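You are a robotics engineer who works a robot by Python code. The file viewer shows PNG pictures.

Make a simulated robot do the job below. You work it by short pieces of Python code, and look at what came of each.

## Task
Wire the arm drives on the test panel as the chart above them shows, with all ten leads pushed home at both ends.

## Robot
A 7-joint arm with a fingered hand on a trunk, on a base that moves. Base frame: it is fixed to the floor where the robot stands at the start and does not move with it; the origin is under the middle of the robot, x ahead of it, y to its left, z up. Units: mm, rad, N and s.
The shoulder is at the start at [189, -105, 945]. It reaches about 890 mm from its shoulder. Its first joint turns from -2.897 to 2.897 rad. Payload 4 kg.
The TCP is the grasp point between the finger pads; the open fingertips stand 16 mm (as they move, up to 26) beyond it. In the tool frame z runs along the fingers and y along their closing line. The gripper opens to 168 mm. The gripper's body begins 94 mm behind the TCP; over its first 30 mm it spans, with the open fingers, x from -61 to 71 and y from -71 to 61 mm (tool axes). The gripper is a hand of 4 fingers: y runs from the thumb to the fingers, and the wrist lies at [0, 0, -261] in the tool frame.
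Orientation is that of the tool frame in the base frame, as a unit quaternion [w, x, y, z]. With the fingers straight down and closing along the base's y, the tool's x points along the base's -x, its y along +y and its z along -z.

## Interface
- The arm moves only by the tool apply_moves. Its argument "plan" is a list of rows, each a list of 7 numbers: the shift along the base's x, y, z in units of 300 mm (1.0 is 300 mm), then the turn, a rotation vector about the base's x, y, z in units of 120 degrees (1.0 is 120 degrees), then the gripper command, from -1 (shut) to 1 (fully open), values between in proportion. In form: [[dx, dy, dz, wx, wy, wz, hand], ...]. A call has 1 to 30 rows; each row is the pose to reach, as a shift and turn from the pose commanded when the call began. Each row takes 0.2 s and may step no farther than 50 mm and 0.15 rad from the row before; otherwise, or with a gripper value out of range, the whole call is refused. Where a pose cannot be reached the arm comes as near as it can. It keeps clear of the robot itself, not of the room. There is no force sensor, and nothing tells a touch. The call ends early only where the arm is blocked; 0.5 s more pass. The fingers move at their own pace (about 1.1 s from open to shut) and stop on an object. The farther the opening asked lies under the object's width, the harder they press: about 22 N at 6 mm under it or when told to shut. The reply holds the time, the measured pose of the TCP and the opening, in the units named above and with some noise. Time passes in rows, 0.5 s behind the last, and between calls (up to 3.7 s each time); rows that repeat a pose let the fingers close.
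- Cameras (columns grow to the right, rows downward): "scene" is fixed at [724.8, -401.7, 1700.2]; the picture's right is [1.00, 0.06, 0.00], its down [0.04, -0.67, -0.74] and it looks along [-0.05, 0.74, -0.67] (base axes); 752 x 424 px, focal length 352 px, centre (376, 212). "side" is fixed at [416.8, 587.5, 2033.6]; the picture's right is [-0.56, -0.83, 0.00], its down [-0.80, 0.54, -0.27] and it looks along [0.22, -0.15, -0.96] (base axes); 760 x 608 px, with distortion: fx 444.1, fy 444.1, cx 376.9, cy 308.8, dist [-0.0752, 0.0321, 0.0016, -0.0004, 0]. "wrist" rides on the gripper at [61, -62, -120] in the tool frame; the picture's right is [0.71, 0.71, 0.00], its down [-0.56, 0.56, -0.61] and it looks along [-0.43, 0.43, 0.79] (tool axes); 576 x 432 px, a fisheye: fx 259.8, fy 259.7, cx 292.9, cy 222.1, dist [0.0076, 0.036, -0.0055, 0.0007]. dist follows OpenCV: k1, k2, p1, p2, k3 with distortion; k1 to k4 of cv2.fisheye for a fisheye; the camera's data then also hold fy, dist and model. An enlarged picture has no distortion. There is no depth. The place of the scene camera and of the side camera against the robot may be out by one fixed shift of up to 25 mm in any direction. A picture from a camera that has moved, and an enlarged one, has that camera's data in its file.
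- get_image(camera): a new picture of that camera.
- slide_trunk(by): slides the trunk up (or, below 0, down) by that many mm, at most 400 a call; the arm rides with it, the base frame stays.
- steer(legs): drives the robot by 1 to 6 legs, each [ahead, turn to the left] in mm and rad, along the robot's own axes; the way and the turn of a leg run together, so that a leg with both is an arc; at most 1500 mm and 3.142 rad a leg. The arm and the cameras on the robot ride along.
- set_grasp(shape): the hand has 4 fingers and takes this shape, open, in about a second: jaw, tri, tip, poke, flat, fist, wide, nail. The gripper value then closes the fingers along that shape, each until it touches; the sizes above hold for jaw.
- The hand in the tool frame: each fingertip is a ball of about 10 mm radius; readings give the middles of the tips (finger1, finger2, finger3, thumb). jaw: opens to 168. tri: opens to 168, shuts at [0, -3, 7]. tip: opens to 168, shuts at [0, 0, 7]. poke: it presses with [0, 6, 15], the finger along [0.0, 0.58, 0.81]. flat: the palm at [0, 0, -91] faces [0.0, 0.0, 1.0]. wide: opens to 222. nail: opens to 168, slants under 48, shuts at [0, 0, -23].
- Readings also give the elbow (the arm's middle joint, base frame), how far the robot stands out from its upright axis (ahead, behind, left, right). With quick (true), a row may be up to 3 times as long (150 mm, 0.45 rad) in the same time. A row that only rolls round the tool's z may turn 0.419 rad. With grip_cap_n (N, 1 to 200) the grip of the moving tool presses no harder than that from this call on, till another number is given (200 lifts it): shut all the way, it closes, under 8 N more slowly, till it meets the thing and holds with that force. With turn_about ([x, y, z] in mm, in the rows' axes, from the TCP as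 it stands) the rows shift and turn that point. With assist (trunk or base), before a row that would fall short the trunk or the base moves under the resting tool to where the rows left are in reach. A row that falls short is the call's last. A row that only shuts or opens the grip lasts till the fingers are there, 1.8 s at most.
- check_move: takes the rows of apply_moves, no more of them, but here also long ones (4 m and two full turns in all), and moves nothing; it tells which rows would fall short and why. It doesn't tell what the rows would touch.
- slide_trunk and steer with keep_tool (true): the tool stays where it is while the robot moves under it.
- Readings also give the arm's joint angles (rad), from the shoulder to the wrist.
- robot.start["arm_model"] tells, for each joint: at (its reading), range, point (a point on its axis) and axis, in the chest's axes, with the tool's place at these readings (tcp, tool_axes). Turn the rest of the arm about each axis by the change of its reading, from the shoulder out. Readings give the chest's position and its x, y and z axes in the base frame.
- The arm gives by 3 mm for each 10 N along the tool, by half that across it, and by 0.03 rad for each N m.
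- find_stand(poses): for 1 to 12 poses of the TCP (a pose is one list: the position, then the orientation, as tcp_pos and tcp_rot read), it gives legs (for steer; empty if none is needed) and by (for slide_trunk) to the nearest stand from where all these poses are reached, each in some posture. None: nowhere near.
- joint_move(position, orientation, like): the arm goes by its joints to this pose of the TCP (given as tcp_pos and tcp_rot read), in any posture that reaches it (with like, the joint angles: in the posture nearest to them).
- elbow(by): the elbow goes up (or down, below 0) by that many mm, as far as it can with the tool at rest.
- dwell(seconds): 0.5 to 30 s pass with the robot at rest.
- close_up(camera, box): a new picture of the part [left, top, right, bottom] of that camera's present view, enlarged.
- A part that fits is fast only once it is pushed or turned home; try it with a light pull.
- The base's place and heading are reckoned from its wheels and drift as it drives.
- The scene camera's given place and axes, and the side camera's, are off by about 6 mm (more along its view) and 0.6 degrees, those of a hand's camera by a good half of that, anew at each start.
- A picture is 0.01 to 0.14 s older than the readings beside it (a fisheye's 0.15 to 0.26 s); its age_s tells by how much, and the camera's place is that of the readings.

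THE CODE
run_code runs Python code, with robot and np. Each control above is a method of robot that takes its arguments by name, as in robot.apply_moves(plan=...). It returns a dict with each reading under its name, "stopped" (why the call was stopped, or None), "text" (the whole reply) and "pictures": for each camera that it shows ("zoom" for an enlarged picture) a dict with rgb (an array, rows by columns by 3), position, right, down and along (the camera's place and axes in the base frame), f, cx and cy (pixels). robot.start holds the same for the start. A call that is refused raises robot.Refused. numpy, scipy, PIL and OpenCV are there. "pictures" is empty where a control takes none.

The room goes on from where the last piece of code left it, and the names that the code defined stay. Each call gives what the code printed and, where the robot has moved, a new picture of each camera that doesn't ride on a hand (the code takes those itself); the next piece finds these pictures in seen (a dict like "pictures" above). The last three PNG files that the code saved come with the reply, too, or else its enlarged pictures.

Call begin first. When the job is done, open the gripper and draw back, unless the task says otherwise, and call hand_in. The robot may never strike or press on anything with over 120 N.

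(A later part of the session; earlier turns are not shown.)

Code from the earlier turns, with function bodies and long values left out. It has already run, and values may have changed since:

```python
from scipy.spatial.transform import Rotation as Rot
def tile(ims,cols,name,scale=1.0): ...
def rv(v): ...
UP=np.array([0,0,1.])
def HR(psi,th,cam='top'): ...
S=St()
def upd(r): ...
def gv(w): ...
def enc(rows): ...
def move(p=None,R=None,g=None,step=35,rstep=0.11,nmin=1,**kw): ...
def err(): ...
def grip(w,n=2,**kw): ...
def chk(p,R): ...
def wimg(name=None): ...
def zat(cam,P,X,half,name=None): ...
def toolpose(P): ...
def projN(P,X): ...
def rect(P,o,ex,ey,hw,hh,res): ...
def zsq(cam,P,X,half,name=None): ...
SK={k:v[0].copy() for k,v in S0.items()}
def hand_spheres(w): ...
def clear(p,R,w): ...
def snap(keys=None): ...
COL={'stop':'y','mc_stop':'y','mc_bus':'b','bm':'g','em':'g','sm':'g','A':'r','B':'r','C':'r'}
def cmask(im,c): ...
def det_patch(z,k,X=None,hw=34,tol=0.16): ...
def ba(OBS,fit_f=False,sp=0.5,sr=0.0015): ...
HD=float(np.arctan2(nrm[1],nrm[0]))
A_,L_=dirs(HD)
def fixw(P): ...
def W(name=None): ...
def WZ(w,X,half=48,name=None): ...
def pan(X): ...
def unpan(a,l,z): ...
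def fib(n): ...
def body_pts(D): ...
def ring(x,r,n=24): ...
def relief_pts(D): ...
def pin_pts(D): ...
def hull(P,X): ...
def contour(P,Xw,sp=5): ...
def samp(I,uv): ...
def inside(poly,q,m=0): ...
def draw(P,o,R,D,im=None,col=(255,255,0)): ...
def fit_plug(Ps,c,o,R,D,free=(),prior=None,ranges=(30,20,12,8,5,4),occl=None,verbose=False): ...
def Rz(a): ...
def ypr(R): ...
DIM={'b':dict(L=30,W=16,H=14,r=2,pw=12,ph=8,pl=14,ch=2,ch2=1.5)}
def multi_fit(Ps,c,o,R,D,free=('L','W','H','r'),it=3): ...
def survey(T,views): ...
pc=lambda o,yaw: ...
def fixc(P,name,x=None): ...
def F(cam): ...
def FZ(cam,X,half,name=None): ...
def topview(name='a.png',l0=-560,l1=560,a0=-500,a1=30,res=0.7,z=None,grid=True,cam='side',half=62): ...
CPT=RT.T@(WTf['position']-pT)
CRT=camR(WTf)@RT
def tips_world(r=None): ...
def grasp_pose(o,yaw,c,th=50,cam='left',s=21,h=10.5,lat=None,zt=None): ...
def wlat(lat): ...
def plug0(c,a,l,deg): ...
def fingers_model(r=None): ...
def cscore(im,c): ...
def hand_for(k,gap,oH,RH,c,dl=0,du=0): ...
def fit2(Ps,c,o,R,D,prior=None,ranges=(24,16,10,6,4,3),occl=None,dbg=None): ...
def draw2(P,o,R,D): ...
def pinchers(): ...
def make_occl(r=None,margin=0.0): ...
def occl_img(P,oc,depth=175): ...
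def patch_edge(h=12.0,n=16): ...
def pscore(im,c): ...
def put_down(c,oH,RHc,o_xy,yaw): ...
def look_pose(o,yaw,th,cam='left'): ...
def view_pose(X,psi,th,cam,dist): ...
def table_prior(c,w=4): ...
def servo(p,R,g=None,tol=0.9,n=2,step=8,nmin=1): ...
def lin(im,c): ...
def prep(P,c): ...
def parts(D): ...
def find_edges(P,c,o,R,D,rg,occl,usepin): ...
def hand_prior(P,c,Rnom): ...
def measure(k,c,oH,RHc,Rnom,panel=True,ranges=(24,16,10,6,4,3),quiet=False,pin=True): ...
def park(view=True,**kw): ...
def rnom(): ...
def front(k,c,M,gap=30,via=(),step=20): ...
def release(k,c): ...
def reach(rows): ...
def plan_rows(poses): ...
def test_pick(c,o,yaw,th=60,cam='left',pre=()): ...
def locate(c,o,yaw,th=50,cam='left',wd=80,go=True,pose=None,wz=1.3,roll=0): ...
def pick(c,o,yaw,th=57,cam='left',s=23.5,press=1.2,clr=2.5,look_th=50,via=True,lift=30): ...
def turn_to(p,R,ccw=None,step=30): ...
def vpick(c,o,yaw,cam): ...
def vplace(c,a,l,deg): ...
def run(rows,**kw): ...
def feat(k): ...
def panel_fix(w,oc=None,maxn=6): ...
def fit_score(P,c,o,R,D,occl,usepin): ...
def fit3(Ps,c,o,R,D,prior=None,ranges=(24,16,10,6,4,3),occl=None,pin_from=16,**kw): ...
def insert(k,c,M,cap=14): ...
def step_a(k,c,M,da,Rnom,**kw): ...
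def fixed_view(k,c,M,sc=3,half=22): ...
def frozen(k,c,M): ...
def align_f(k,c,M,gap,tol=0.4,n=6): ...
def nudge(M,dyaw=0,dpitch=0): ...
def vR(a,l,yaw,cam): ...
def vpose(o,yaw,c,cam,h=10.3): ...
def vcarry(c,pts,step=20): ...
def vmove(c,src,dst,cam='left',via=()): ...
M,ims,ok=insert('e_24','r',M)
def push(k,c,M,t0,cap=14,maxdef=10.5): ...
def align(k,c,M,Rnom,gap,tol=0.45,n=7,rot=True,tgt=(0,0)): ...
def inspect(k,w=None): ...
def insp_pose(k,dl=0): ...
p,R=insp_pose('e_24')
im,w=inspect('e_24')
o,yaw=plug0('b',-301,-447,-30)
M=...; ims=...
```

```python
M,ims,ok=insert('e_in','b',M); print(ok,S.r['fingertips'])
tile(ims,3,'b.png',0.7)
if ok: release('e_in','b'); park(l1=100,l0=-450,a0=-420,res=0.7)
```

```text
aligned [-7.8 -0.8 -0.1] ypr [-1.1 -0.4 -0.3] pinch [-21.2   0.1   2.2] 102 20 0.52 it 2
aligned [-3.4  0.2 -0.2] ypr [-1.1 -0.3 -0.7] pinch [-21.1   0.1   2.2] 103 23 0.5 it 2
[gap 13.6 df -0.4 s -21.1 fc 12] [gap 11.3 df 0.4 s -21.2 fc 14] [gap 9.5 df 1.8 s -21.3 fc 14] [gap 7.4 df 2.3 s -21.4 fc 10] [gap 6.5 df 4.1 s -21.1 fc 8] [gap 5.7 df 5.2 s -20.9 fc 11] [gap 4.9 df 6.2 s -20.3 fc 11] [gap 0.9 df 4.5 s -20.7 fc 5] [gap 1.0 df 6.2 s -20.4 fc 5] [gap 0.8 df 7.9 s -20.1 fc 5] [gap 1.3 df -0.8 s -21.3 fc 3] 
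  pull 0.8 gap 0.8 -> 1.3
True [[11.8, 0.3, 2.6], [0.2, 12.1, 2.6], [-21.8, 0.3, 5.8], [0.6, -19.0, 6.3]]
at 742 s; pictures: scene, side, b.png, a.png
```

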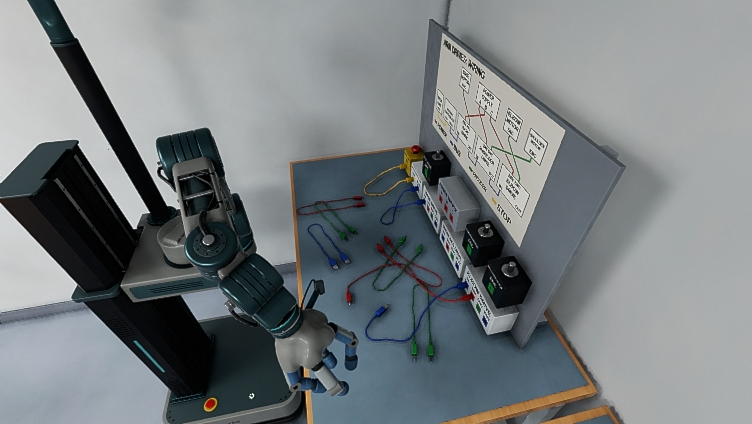

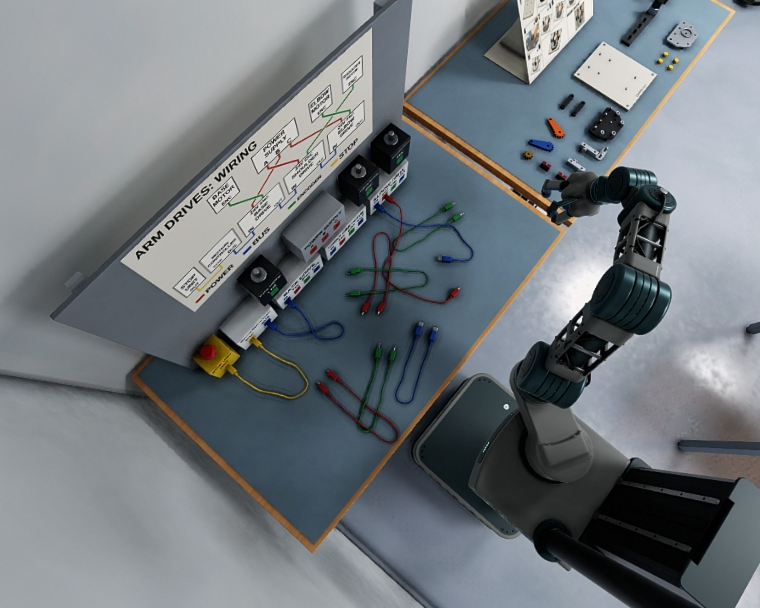

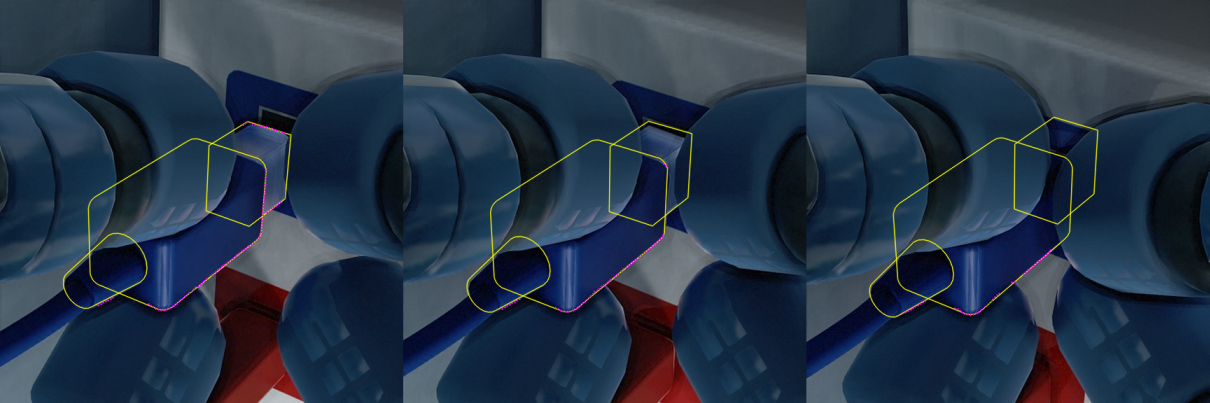

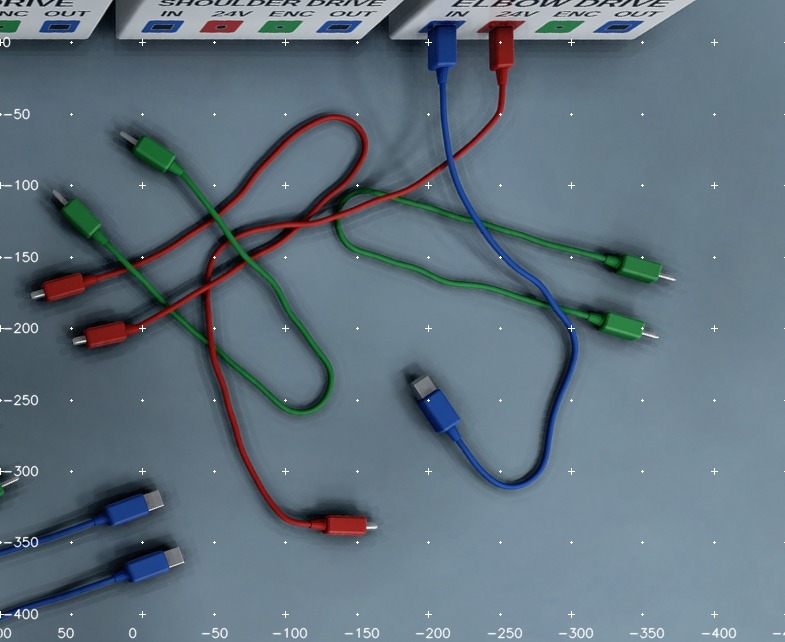

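```python
def do(k,a,l,deg,via=None,th=58,cam='left',pre=None,s=24.0,name='b.png',auto=True):
    c=COL[k]; o,yaw=plug0(c,a,l,deg)
    pre=[(unpan(min(a-60,-250),l,960),HR(HD+np.deg2rad(deg)*0.6,35,cam))] if pre is None else pre
    if not test_pick(c,o,yaw,th=th,cam=cam,pre=pre): raise RuntimeError('no reach')
    for v in pre: move(*v,g=gv(60),grip_cap_n=200)
    M,ims=pick(c,o,yaw,th=th,cam=cam,s=s); S.M=M
    if not(-27<M['m'][0]<-17 and M['q']['n']>35): tile(ims,3,name,0.7); raise RuntimeError('odd grip')
    RH=rnom(); M0=dict(M,RH=RH,oH=np.array(S.r['fingertips'])[pinchers()].mean(0)+RH@np.array([-M['m'][0],0,-M['m'][2]]))
    M=front(k,c,M0,gap=20,via=[(S.cp+UP*35,S.cR)]+list(via or [])); ims.append(M['im']); S.M=M
    if not auto or M['q']['n']<45 or M['q']['rms']>0.8 or np.abs(M['ypr'][:2]).max()>15: tile(ims,4,name,0.7); print('check before inserting'); return False
    M,im2,ok=insert(k,c,M); S.M=M; tile(ims[1:]+im2,3,name,0.6); print(k,ok)
    if ok: release(k,c)
    return ok
if do('s_out',-258,-207,32): park(l1=100,l0=-450,a0=-420,res=0.7)
```

```text
every row is in reach [ -1.7 226.4] [ 32.1 250.6]
located [-243.4 -199.1  824.7] moved [ 2.5  1.3 -0.8] [34.  -0.1 -0.3] 187 44 0.44
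located [-242.9 -198.2  825.9] moved [0.2 0.9 0.4] [34.3  0.4 -0. ] 93 8 0.32
  corr [-1.3 -1.4 -0.7]
  down [12.6 13.1] [-0.1  0.9  3.4]
  held: pinch [-23.    0.1   2.4] ypr in hand [ 2.4 -1.5 -2.3] 128 33 0.55 25.0 [[17.8, 0.3, 5.0], [-0.2, 18.6, 4.7], [-21.2, -0.4, 7.3], [0.2, -21.9, 5.5]]
tip [-18.5    2.29   0.53] gap 32.0 ypr [ 0.9 -0.7 -0.2] pinch [-23.2   0.    3.1] n107/21 r0.5 t-c [1.6 2.5 0.8] fcl 34.4 op 26.4 | pan n291 sd0.17 rms0.40
aligned [-7.9  0.6  0.4] ypr [ 0.7 -0.8 -1.8] pinch [-22.6   0.1   1.8] 112 26 0.53 it 1
aligned [-3.5 -0.6  0.5] ypr [-1.  -0.2  2. ] pinch [-22.6   0.    2.7] 112 27 0.59 it 5
[gap 13.6 df -0.3 s -23.1 fc 13] [gap 11.6 df 0.3 s -22.5 fc 13] [gap 9.8 df 0.9 s -22.9 fc 15] [gap 6.7 df 1.6 s -21.9 fc 13] [gap 5.8 df 3.2 s -22.7 fc 11] [gap 5.0 df 4.9 s -22.4 fc 12] [gap 4.7 df 5.9 s -21.8 fc 9] [gap 0.7 df 4.3 s -22.2 fc 4] [gap 0.3 df 5.8 s -22.1 fc 8] [gap 0.1 df 7.2 s -21.8 fc 6] [gap 0.1 df -1.2 s -22.9 fc 6] 
  pull 1.2 gap 0.1 -> 0.1
s_out True
at 791 s; pictures: scene, side, b.png, a.png
```

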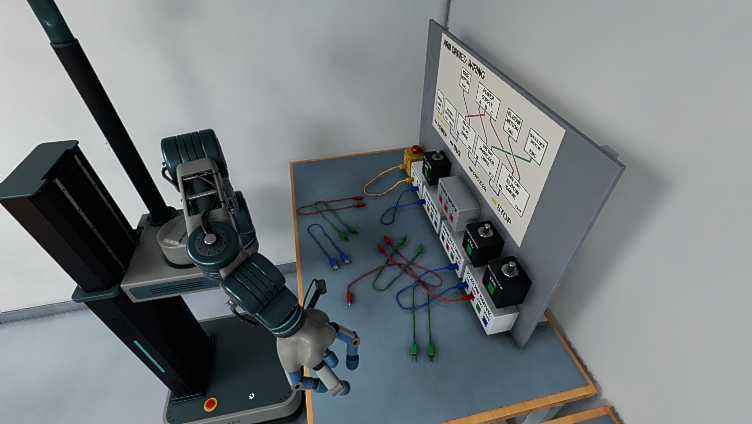

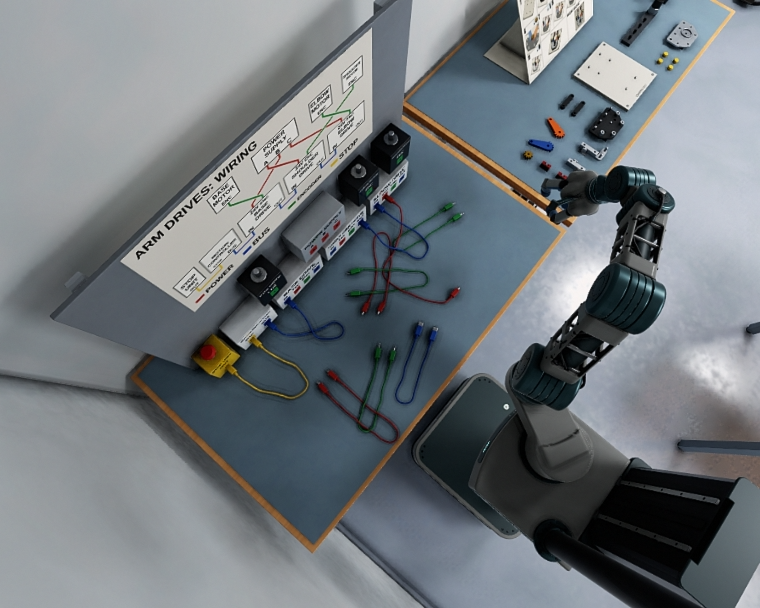

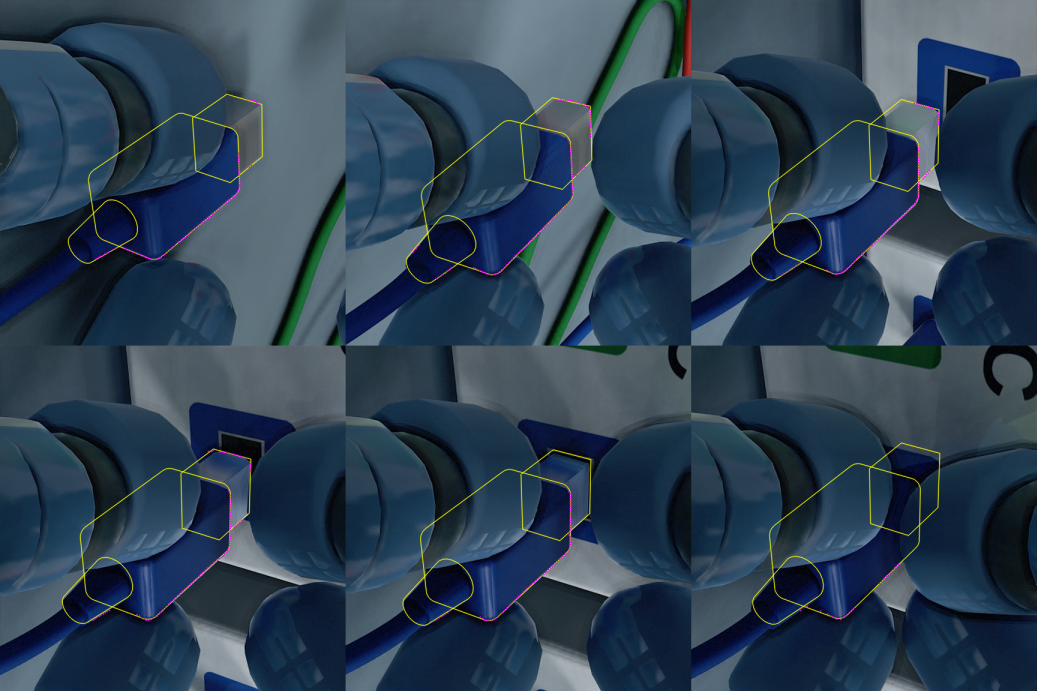

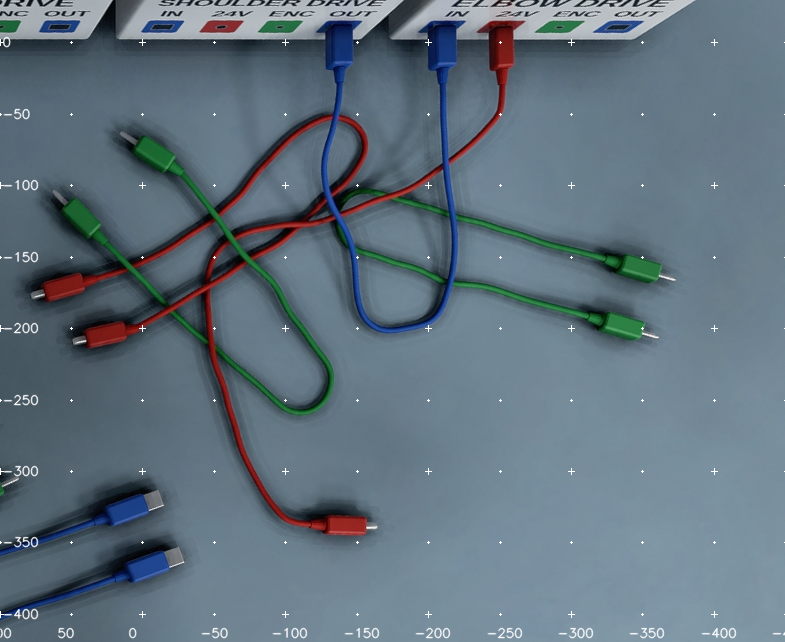

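```python
move(unpan(-280,-330,1000),HR(HD-1.0,5,'left'))
(oB,yB),ims=vmove('g',(-198,-335,-105),(-345,-440,-45),via=[(-240,-400,20,-110),(-340,-440,20,-70)])
move(S.cp+UP*50)
(o,yaw),im2=vmove('g',(-158,-352,-105),(-170,-350,-45)); ims+=im2
tile(ims,4,'b.png',0.6)
park(l1=-50,l0=-520,a0=-480,res=0.8)
```

```text
located [-203.1 -346.1  824.6] moved [-2.1  2.   0.1] [-106.6   -0.1    0. ] 201 48 0.42
  vheld 20.9 [[17.0, -0.1, 4.2], [-0.3, 14.6, 4.8], [-16.7, 0.1, 5.2], [0.7, -16.2, 5.1]]
located [-144.  -367.3  824.5] moved [17.4  3.2  0. ] [-58.2  -0.   -0.1] 191 47 0.4
  vheld 22.1 [[14.5, 0.2, 2.7], [0.6, 14.9, 3.7], [-20.7, -0.4, 6.1], [0.3, -18.7, 6.0]]
at 835 s; pictures: scene, side, b.png, a.png
```

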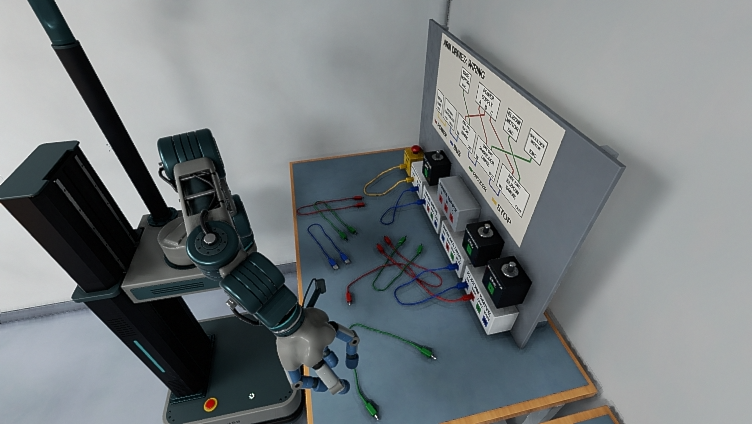

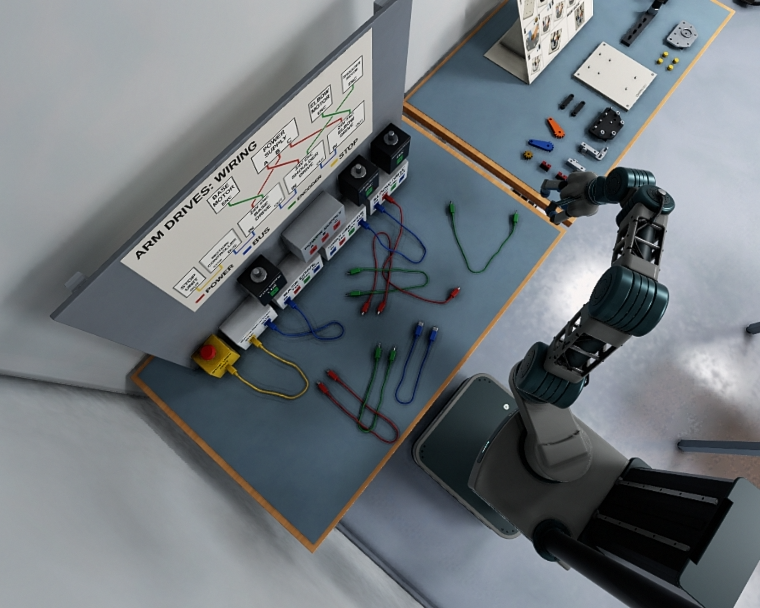

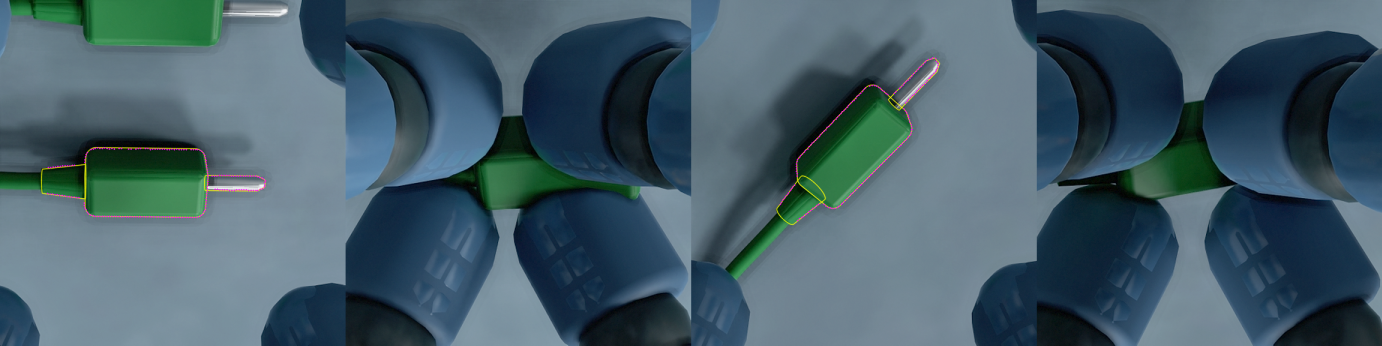

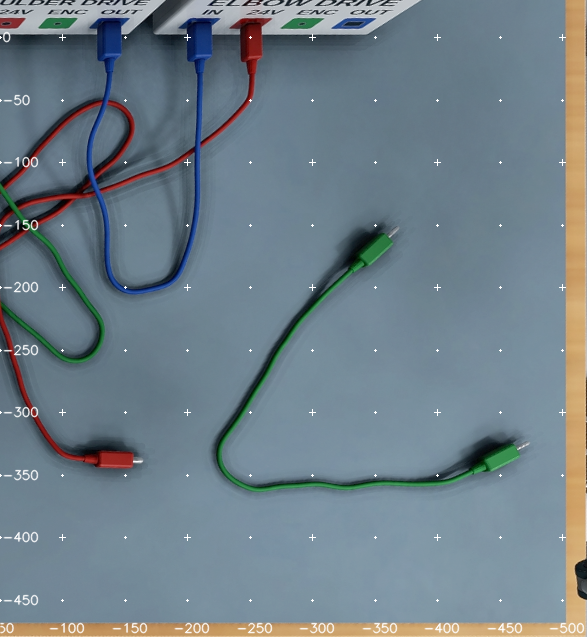

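```python
if do('e_enc',-168,-350,-45): 
    move(unpan(-200,-250,980),g=gv(40)); move(unpan(-330,250,1030),HR(HD+0.5,30,'left')); topview('a.png',l1=100,l0=-520,a0=-450,res=0.8)
```

```text
every row is in reach [ -2.5 135.1] [ 31.1 133.6]
located [-158.5 -361.1  824.7] moved [-0.1 -1.3  0.2] [-47.1   0.2   0. ] 142 21 0.37
located [-159.2 -360.8  824.9] moved [-0.7  0.1  0.4] [-47.5   0.3  -0. ] 76 8 0.48
  corr [-1.3 -4.   0.4]
located [-160.3 -363.3  824.9] moved [-0.3 -2.7 -0.1] [-47.3   0.5  -0.1] 77 7 0.44
  corr [ 0.5 -2.1 -0.5]
  down [11.9 12. ] [1.4 1.1 4.2]
  held: pinch [-20.7   0.1   3.1] ypr in hand [-0.5 -0.5 -1.8] 94 23 0.56 24.4 [[16.9, 0.1, 5.2], [-0.6, 16.6, 4.9], [-20.0, 0.7, 5.5], [-0.4, -20.8, 6.1]]
tip [-17.04   4.26   0.15] gap 30.9 ypr [ 1.3  0.8 -0.1] pinch [-21.    0.    3.6] n85/18 r0.6 t-c [2.2 3.3 0.5] fcl 29.6 op 23.9 | pan n137 sd0.30 rms0.28
aligned [-7.6 -0.4 -0.1] ypr [ 1.1  0.5 -0.2] pinch [-21.1   0.    3.5] 91 25 0.56 it 1
aligned [-4.   0.1  0.5] ypr [-0.5  0.8 -0.2] pinch [-21.2   0.    3.3] 79 24 0.49 it 3
[gap 15.1 df 0.3 s -21.3 fc 16] [gap 12.2 df 0.5 s -21.5 fc 12] [gap 10.1 df 1.3 s -22.1 fc 14] [gap 6.5 df 0.8 s -22.0 fc 12] [gap 5.9 df 2.9 s -21.7 fc 10] [gap 5.1 df 4.6 s -21.2 fc 10] [gap 4.8 df 5.8 s -20.6 fc 8] [gap 4.2 df 7.1 s -20.4 fc 8] [gap -0.1 df 4.9 s -20.6 fc 4] [gap -0.1 df 6.6 s -20.4 fc 4] [gap 0.4 df 8.0 s -19.6 fc 2] [gap 1.1 df -0.2 s -20.5 fc 4] 
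  pull 0.2 gap 0.4 -> 1.1
e_enc True
at 884 s; pictures: scene, side, b.png, a.png
```

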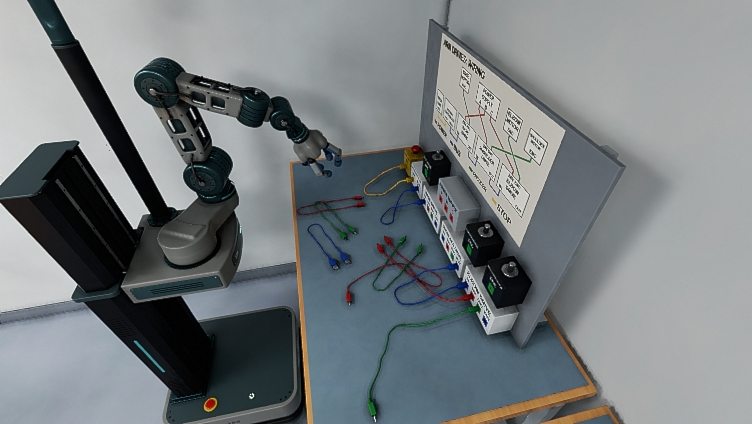

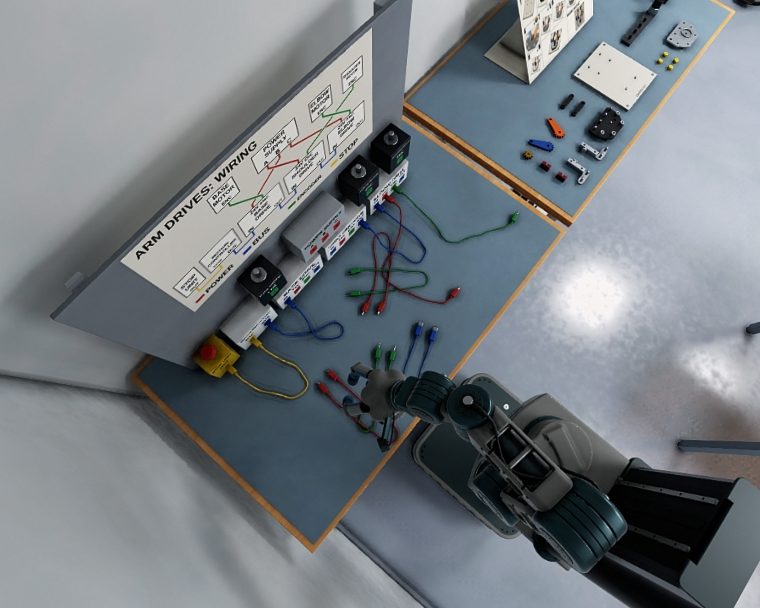

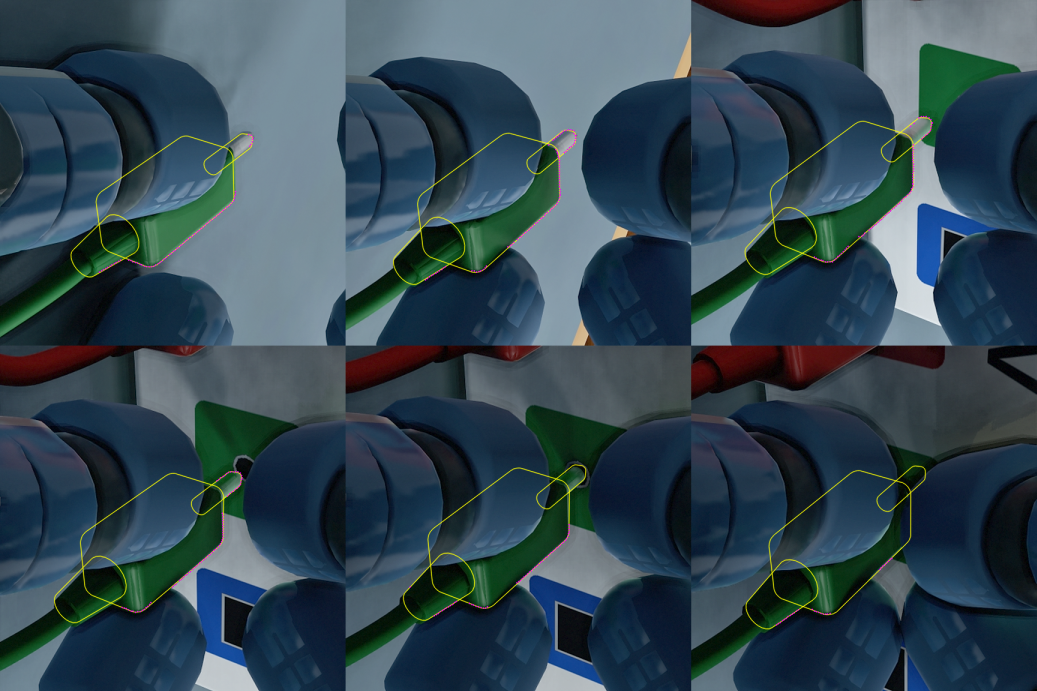

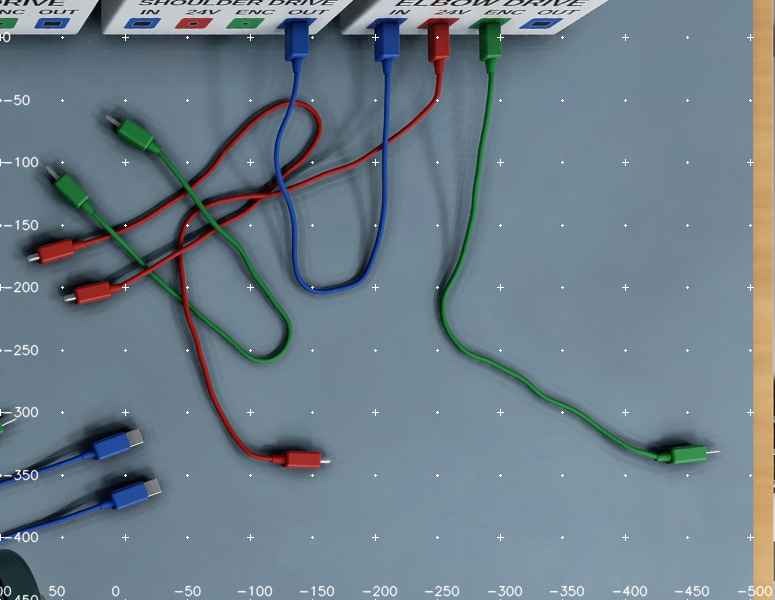

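```python
via=[(unpan(-290,-400,900),HR(HD-0.9,58,'left')),(unpan(-200,-230,970),HR(HD-0.2,58,'left'))]
if do('em',-333,-451,-87,via=via,pre=[(unpan(-330,-100,1000),HR(HD-0.3,30,'left')),(unpan(-350,-380,960),HR(HD-1.1,35,'left'))]):
    move(unpan(-220,-140,1060),g=gv(40)); move(unpan(-330,250,1030),HR(HD+0.5,30,'left')); topview('a.png',l1=100,l0=-520,a0=-450,res=0.8)
```

```text
every row is in reach [ -2.5 225.7] [ 31.1 212.2]
located [-332.8 -463.8  824.4] moved [-0.8  1.  -0.1] [-83.3   0.3  -0. ] 147 24 0.45
located [-331.6 -463.2  824.8] moved [0.9 0.9 0.3] [-83.6   0.   -0.1] 86 12 0.35
  corr [-0.9  0.   1.3]
  down [11.7 11.6] [0.9 0.4 1.8]
  held: pinch [-20.   -0.    3.8] ypr in hand [4.1 3.1 0.3] 33 12 0.41 21.2 [[11.6, 0.1, 2.8], [-0.2, 10.9, 2.9], [-19.3, 0.2, 6.4], [-1.2, -18.6, 5.5]]
Traceback (most recent call last):
  File "code66", line 2, in <module>
    if do('em',-333,-451,-87,via=via,pre=[(unpan(-330,-100,1000),HR(HD-0.3,30,'left')),(unpan(-350,-380,960),HR(HD-1.1,35,'left'))]):
       ~~^^^^^^^^^^^^^^^^^^^^^^^^^^^^^^^^^^^^^^^^^^^^^^^^^^^^^^^^^^^^^^^^^^^^^^^^^^^^^^^^^^^^^^^^^^^^^^^^^^^^^^^^^^^^^^^^^^^^^^^^^^^
  File "code63", line 7, in do
    if not(-27<M['m'][0]<-17 and M['q']['n']>35): tile(ims,3,name,0.7); raise RuntimeError('odd grip')
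                                                                        ^^^^^^^^^^^^^^^^^^^^^^^^^^^^^^
RuntimeError: odd grip
at 900 s; pictures: scene, side, b.png
```

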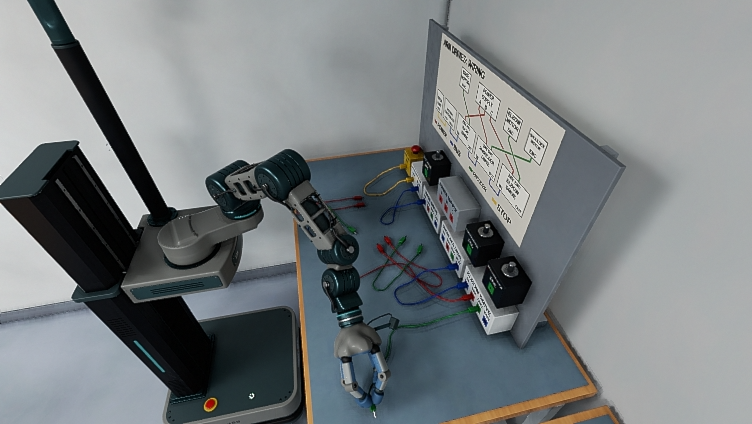

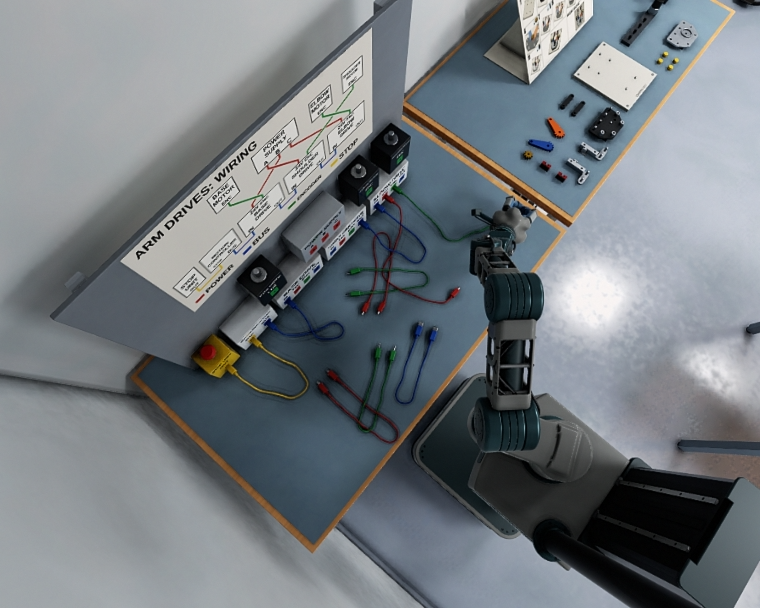

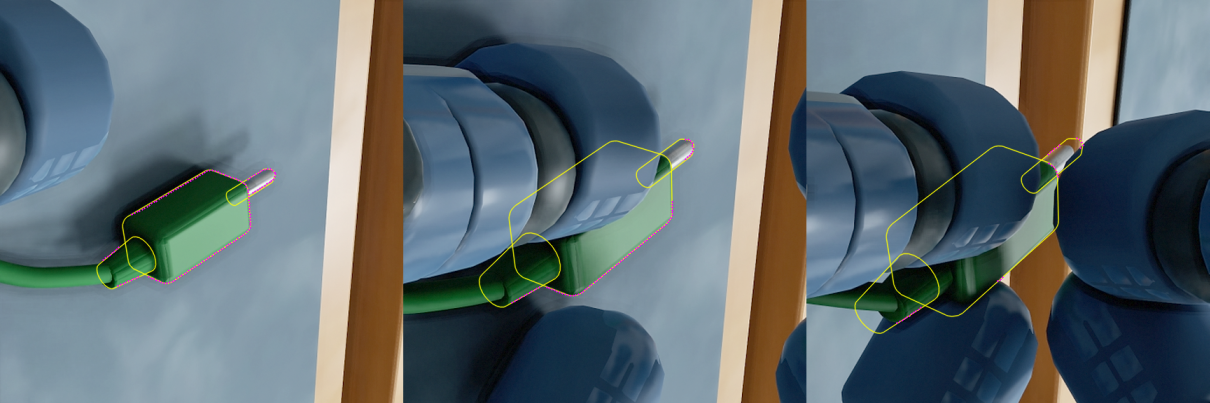

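```python
def finish(k,via=None,name='b.png',auto=True,ims=None):
    c=COL[k]; RH=rnom(); ims=ims or []
    M0=dict(RH=RH,oH=np.array(S.r['fingertips'])[pinchers()].mean(0)+RH@np.array([22,0,-3.2]))
    M=front(k,c,M0,gap=20,via=[(S.cp+UP*30,S.cR)]+list(via or [])); ims.append(M['im']); S.M=M
    if not auto or M['q']['n']<50 or M['q']['rms']>0.8 or np.abs(M['ypr'][:2]).max()>15 or not -27<M['m'][0]<-17: tile(ims+[M['w']['rgb']],4,name,0.7); print('check before inserting'); return False
    M,im2,ok=insert(k,c,M); S.M=M; tile(ims+im2,3,name,0.6); print(k,ok)
    if ok: release(k,c)
    return ok
def do(k,a,l,deg,via=None,th=58,cam='left',pre=None,s=24.0,name='b.png',auto=True):
    c=COL[k]; o,yaw=plug0(c,a,l,deg)
    pre=[(unpan(min(a-60,-250),l,960),HR(HD+np.deg2rad(deg)*0.6,35,cam))] if pre is None else pre
    if not test_pick(c,o,yaw,th=th,cam=cam,pre=pre): raise RuntimeError('no reach')
    for v in pre: move(*v,g=gv(60),grip_cap_n=200)
    M,ims=pick(c,o,yaw,th=th,cam=cam,s=s); S.M=M
    rr=np.abs(np.array(S.r['fingertips'])[pinchers()][:,:2]).max(1).mean()
    if rr<DIM[c]['W']/2+11.7: tile(ims,3,name,0.7); raise RuntimeError('odd grip')
    return finish(k,via,name,auto,ims[1:])
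def left_park(**kw):
    P=pan(S.cp); move(unpan(min(P[0],-230),P[1],max(P[2],1040)),g=gv(40)); move(unpan(-350,400,1060),HR(HD+0.6,30,'left')); topview('a.png',**kw)
if finish('em',via): left_park(l1=120,l0=-450,a0=-450,res=0.8)
```

```text
tip [-16.67   2.8   -1.07] gap 30.6 ypr [-1.  -2.4  0.4] pinch [-22.5  -0.    3.6] n49/17 r0.39 t-c [2.7 2.9 0.6] fcl 36.7 op 21.2 | pan n264 sd0.16 rms0.36
check before inserting
at 909 s; pictures: scene, side, b.png
```

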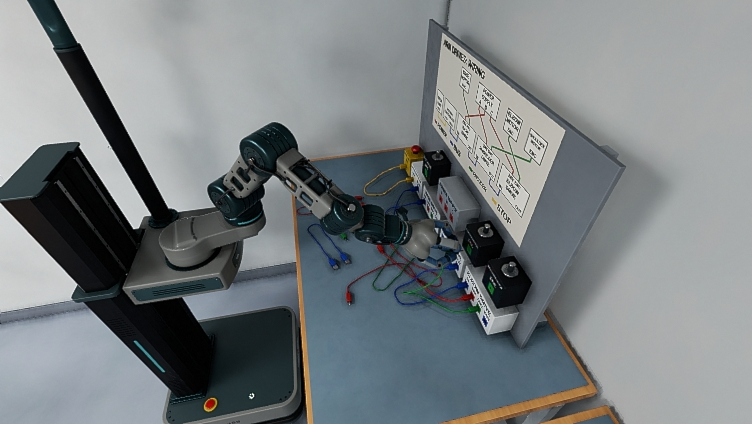

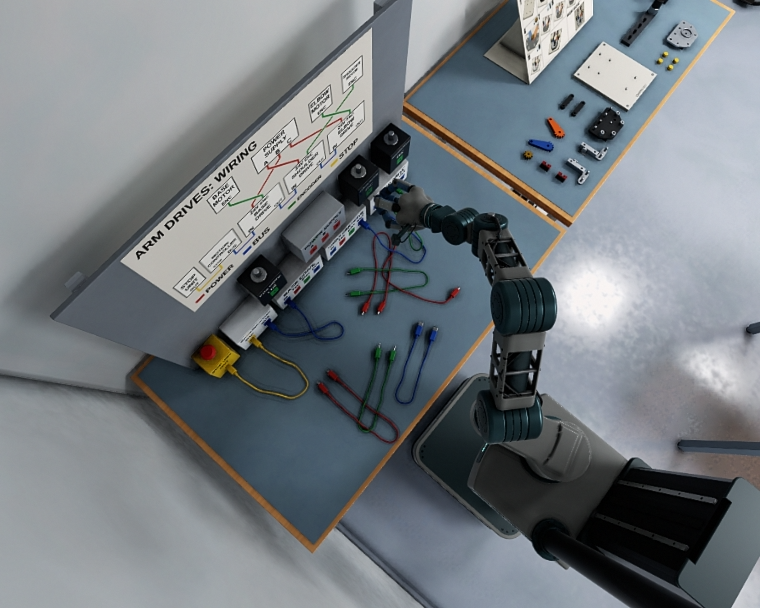

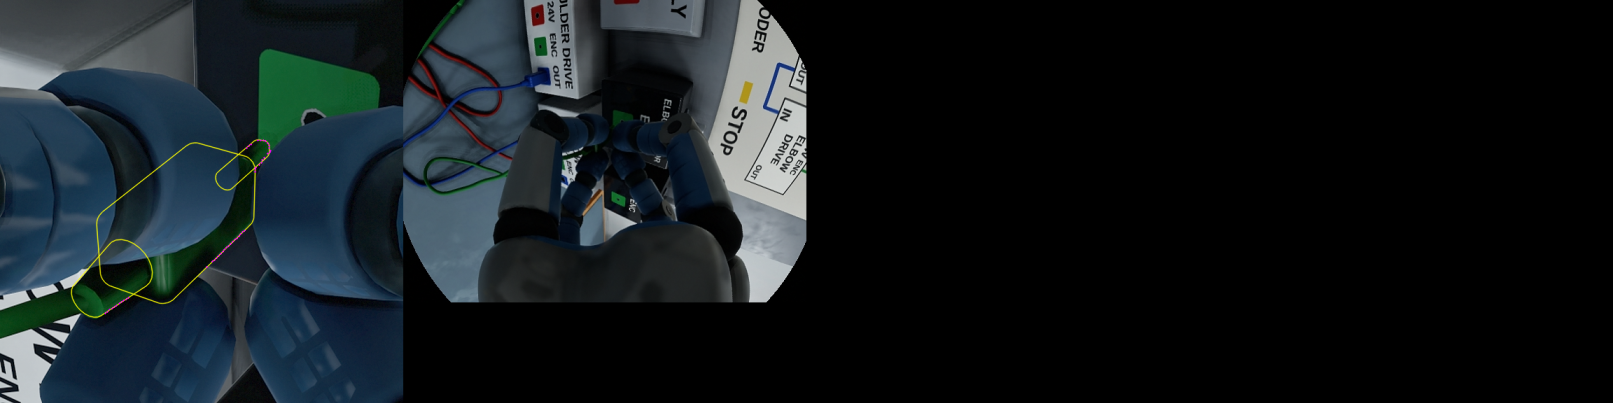

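```python
def bright(P,M,c,top=110): return draw(P,M['o'],M['R'],DIM[c],im=(np.clip((P['rgb']/top)**0.6,0,1)*255).astype(np.uint8))
M1=S.M; im1=bright(M1['z'],M1,'g',70)
move(S.cp-70*A_,step=15); upd(robot.dwell(seconds=0.6))
M=measure('em','g',M1['oH'],M1['RH'],rnom(),panel=False); print(S.r['fingertips'])
tipH=lambda M,c: M['oH']+M['RH'][:,0]*DIM[c]['pl']
print(rnom().T@(tipH(M,'g')-tipH(M1,'g')))
tile([im1,M['im'],bright(M['z'],M,'g')],3,'b.png')
```

```text
tip [-86.47   0.97  -1.09] gap 100.4 ypr [-0.4 -1.8  1.5] pinch [-21.7   0.    3.6] n59/21 r0.44 t-c [3.7 0.6 0.2] fcl 104.5 op 21.2
[[11.6, 0.1, 2.8], [-0.2, 10.9, 2.9], [-19.3, 0.2, 6.4], [-1.2, -18.6, 5.5]]
[-0.7   0.39  0.47]
at 911 s; pictures: scene, side, b.png
```

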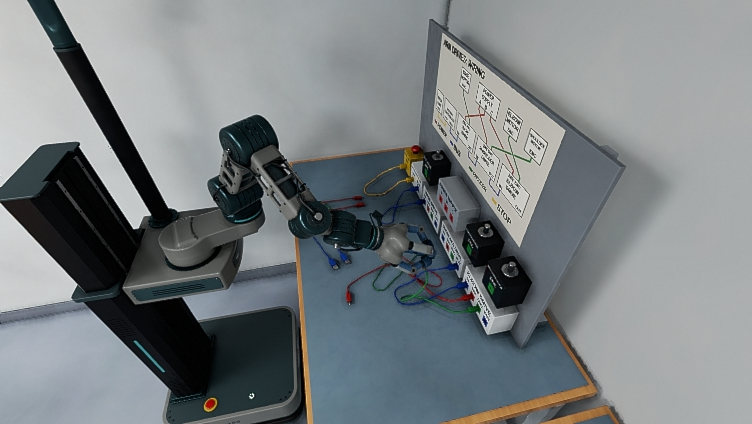

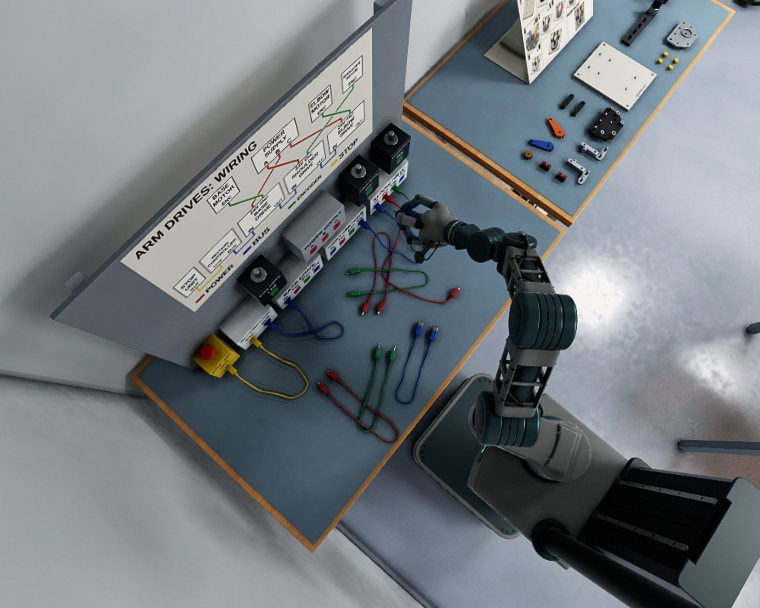

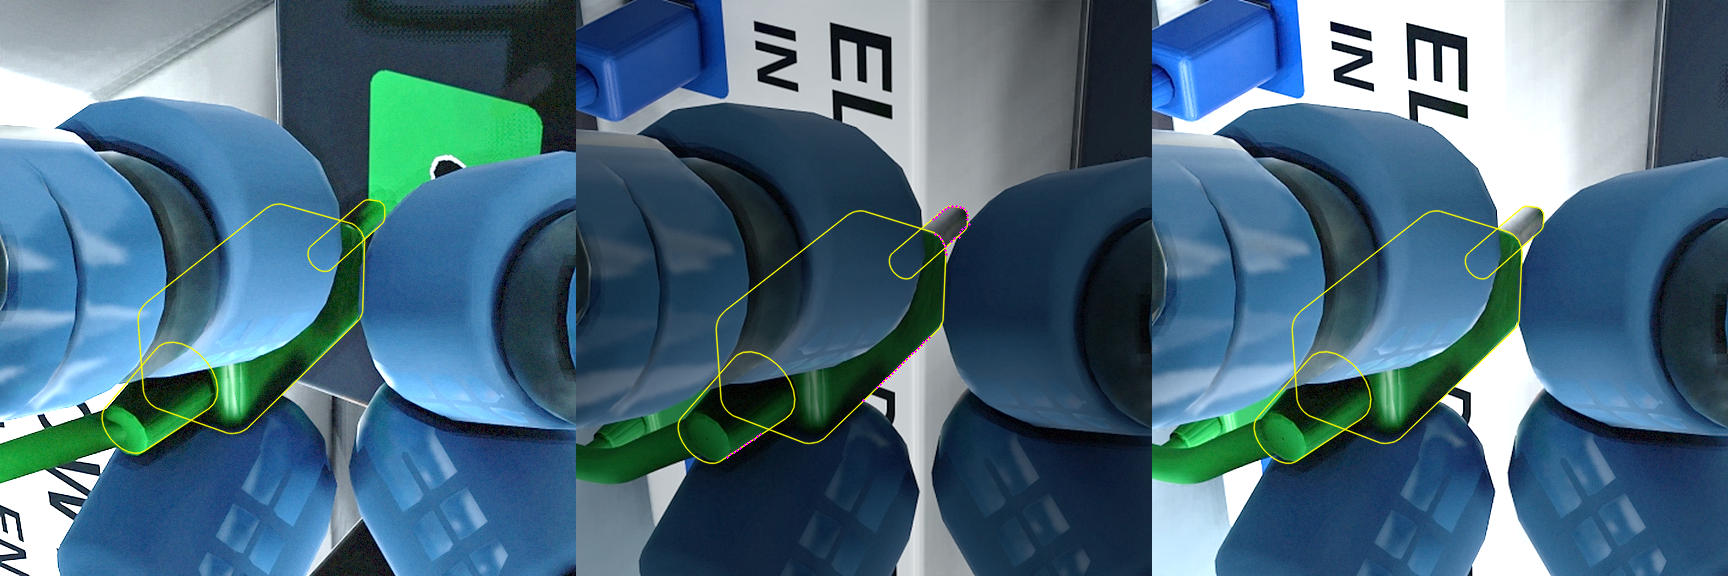

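```python
def mean_M(Ms):
    R0=Ms[0]['RH']; w=np.mean([Rot.from_matrix(m['RH']@R0.T).as_rotvec() for m in Ms],0)
    return dict(Ms[-1],RH=rv(w)@R0,oH=np.mean([m['oH'] for m in Ms],0),m=np.mean([m['m'] for m in Ms],0))
M=mean_M([M1,M]); move(S.cp+70*A_,step=15); upd(robot.dwell(seconds=0.5))
M=align_f('em','g',M,8,tol=1.0); M=align_f('em','g',M,3); ims=[bright(M['z'],M,'g',70)]
S.t0=M['true'][0]
if np.abs(M['d'][1:]).max()<0.8:
    M,im2,ok=push('em','g',M,S.t0); print(ok); ims+=im2
tile(ims,3,'b.png',0.8)
if ok: release('em','g'); left_park(l1=120,l0=-450,a0=-450,res=0.8)
```

```text
aligned(f) [-8.4 -0.9 -0. ] [-0.3 -0.3  0.8] 1 0.15
aligned(f) [-3.2  0.2 -0. ] [-0.2 -0.1  0.8] 1 0.15
[gap 12.3 df 0.4 s -24.3 fc 21] [gap 7.6 df 0.8 s -26.6 fc 19] [gap 7.4 df 1.8 s -24.8 fc 17] [gap 5.0 df 1.8 s -24.2 fc 14] [gap 4.1 df 3.6 s -23.9 fc 12] [gap 3.4 df 5.4 s -23.5 fc 12] [gap 3.1 df 6.9 s -23.4 fc 10] [gap -1.0 df 5.1 s -23.5 fc 8] [gap -0.7 df 6.7 s -22.9 fc 7] [gap -0.5 df 8.2 s -22.6 fc 6] [gap -0.9 df -0.4 s -24.3 fc 8] 
  pull 0.4 gap -0.5 -> -0.9
True
at 937 s; pictures: scene, side, b.png, a.png
```

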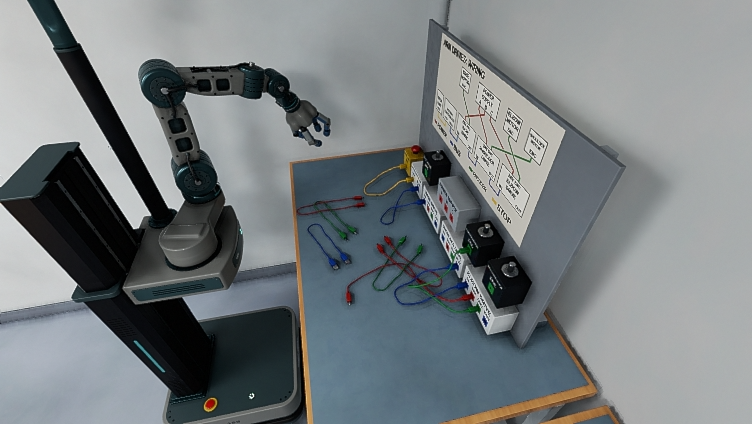

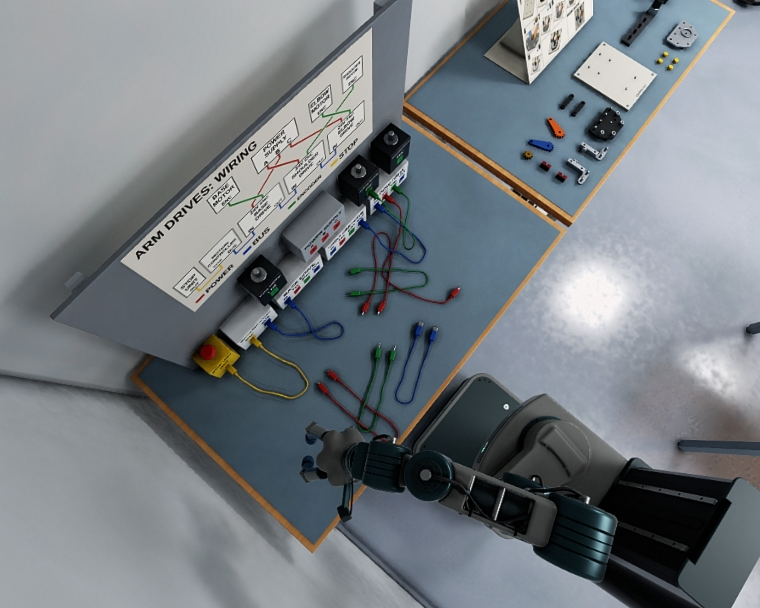

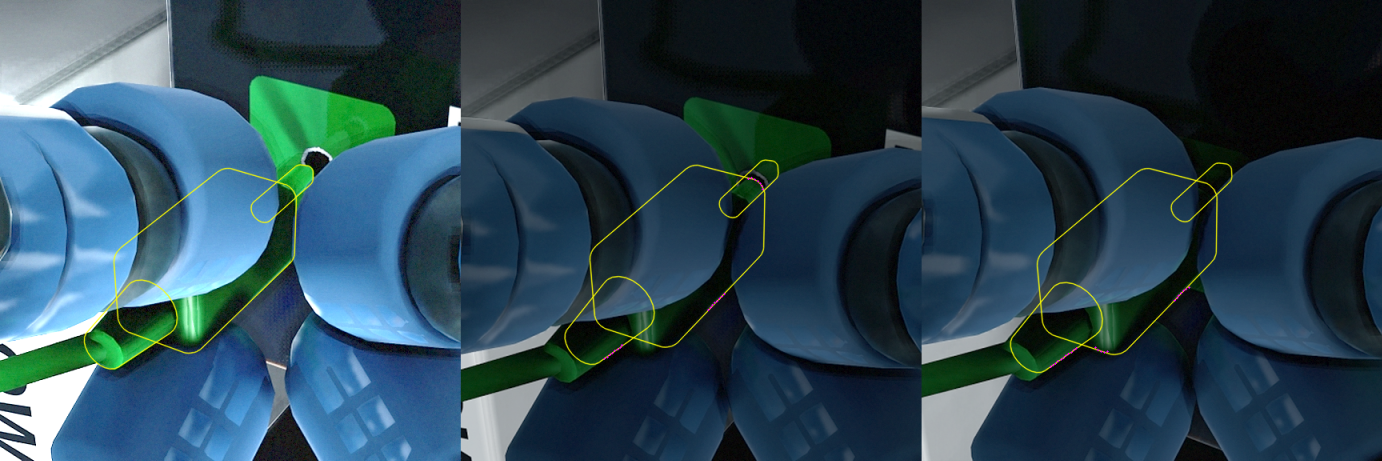

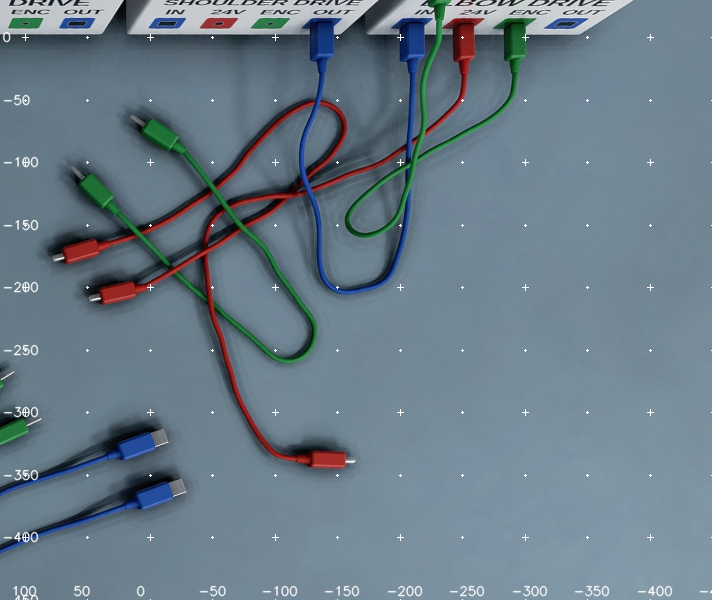

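```python
def nominal():
    RH=rnom(); return np.array(S.r['fingertips'])[pinchers()].mean(0)+RH@np.array([22,0,-3.5]),RH
o,yaw=plug0('g',-78,-8,55)
pre=[(unpan(-260,150,1000),HR(HD+0.6,35,'left')),(unpan(-200,-40,960),HR(HD+0.9,45,'left'))]
if test_pick('g',o,yaw,th=55,pre=pre):
    for v in pre: move(*v,g=gv(60),grip_cap_n=200)
    M,ims=pick('g',o,yaw,th=55,s=20,via=False)
    move(S.cp+UP*35-A_*10,step=15)
    move(unpan(-190,-70,905),HR(HD+0.2,55,'left'),step=15,rstep=0.07)
    move(unpan(-270,-190,895),HR(HD-0.8,55,'left'),step=15,rstep=0.07)
    oH,RH=nominal(); put_down('g',oH,RH,unpan(-270,-290,0),HD-np.deg2rad(55))
    tile(ims,3,'b.png',0.6); left_park(l1=150,l0=-400,a0=-420,res=0.7)
```

```text
every row is in reach [-2.4 41.2] [31.1 60.4]
located [-66.5   5.6 824. ] moved [ 2.7  3.  -0.5] [57.3  0.2 -0.2] 151 18 0.35
located [-68.6   4.9 824.8] moved [-1.8 -1.3  0.3] [59.1  0.2 -0.1] 97 11 0.23
  corr [-4.6  0.8  1.7]
located [-67.9   6.6 824.9] moved [0.2 1.8 0. ] [59.3  0.2  0. ] 109 20 0.32
  corr [ 0.2 -0.8  1.1]
  down [12.9 12. ] [0.7 0.7 4.2]
  held: pinch [-17.9   0.1   3.5] ypr in hand [-1.4 -0.6 -1.3] 111 25 0.39 24.1 [[16.4, -0.2, 4.1], [-0.3, 16.6, 4.9], [-20.1, 0.0, 5.8], [-0.3, -20.3, 5.8]]
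at 972 s; pictures: scene, side, b.png, a.png
```

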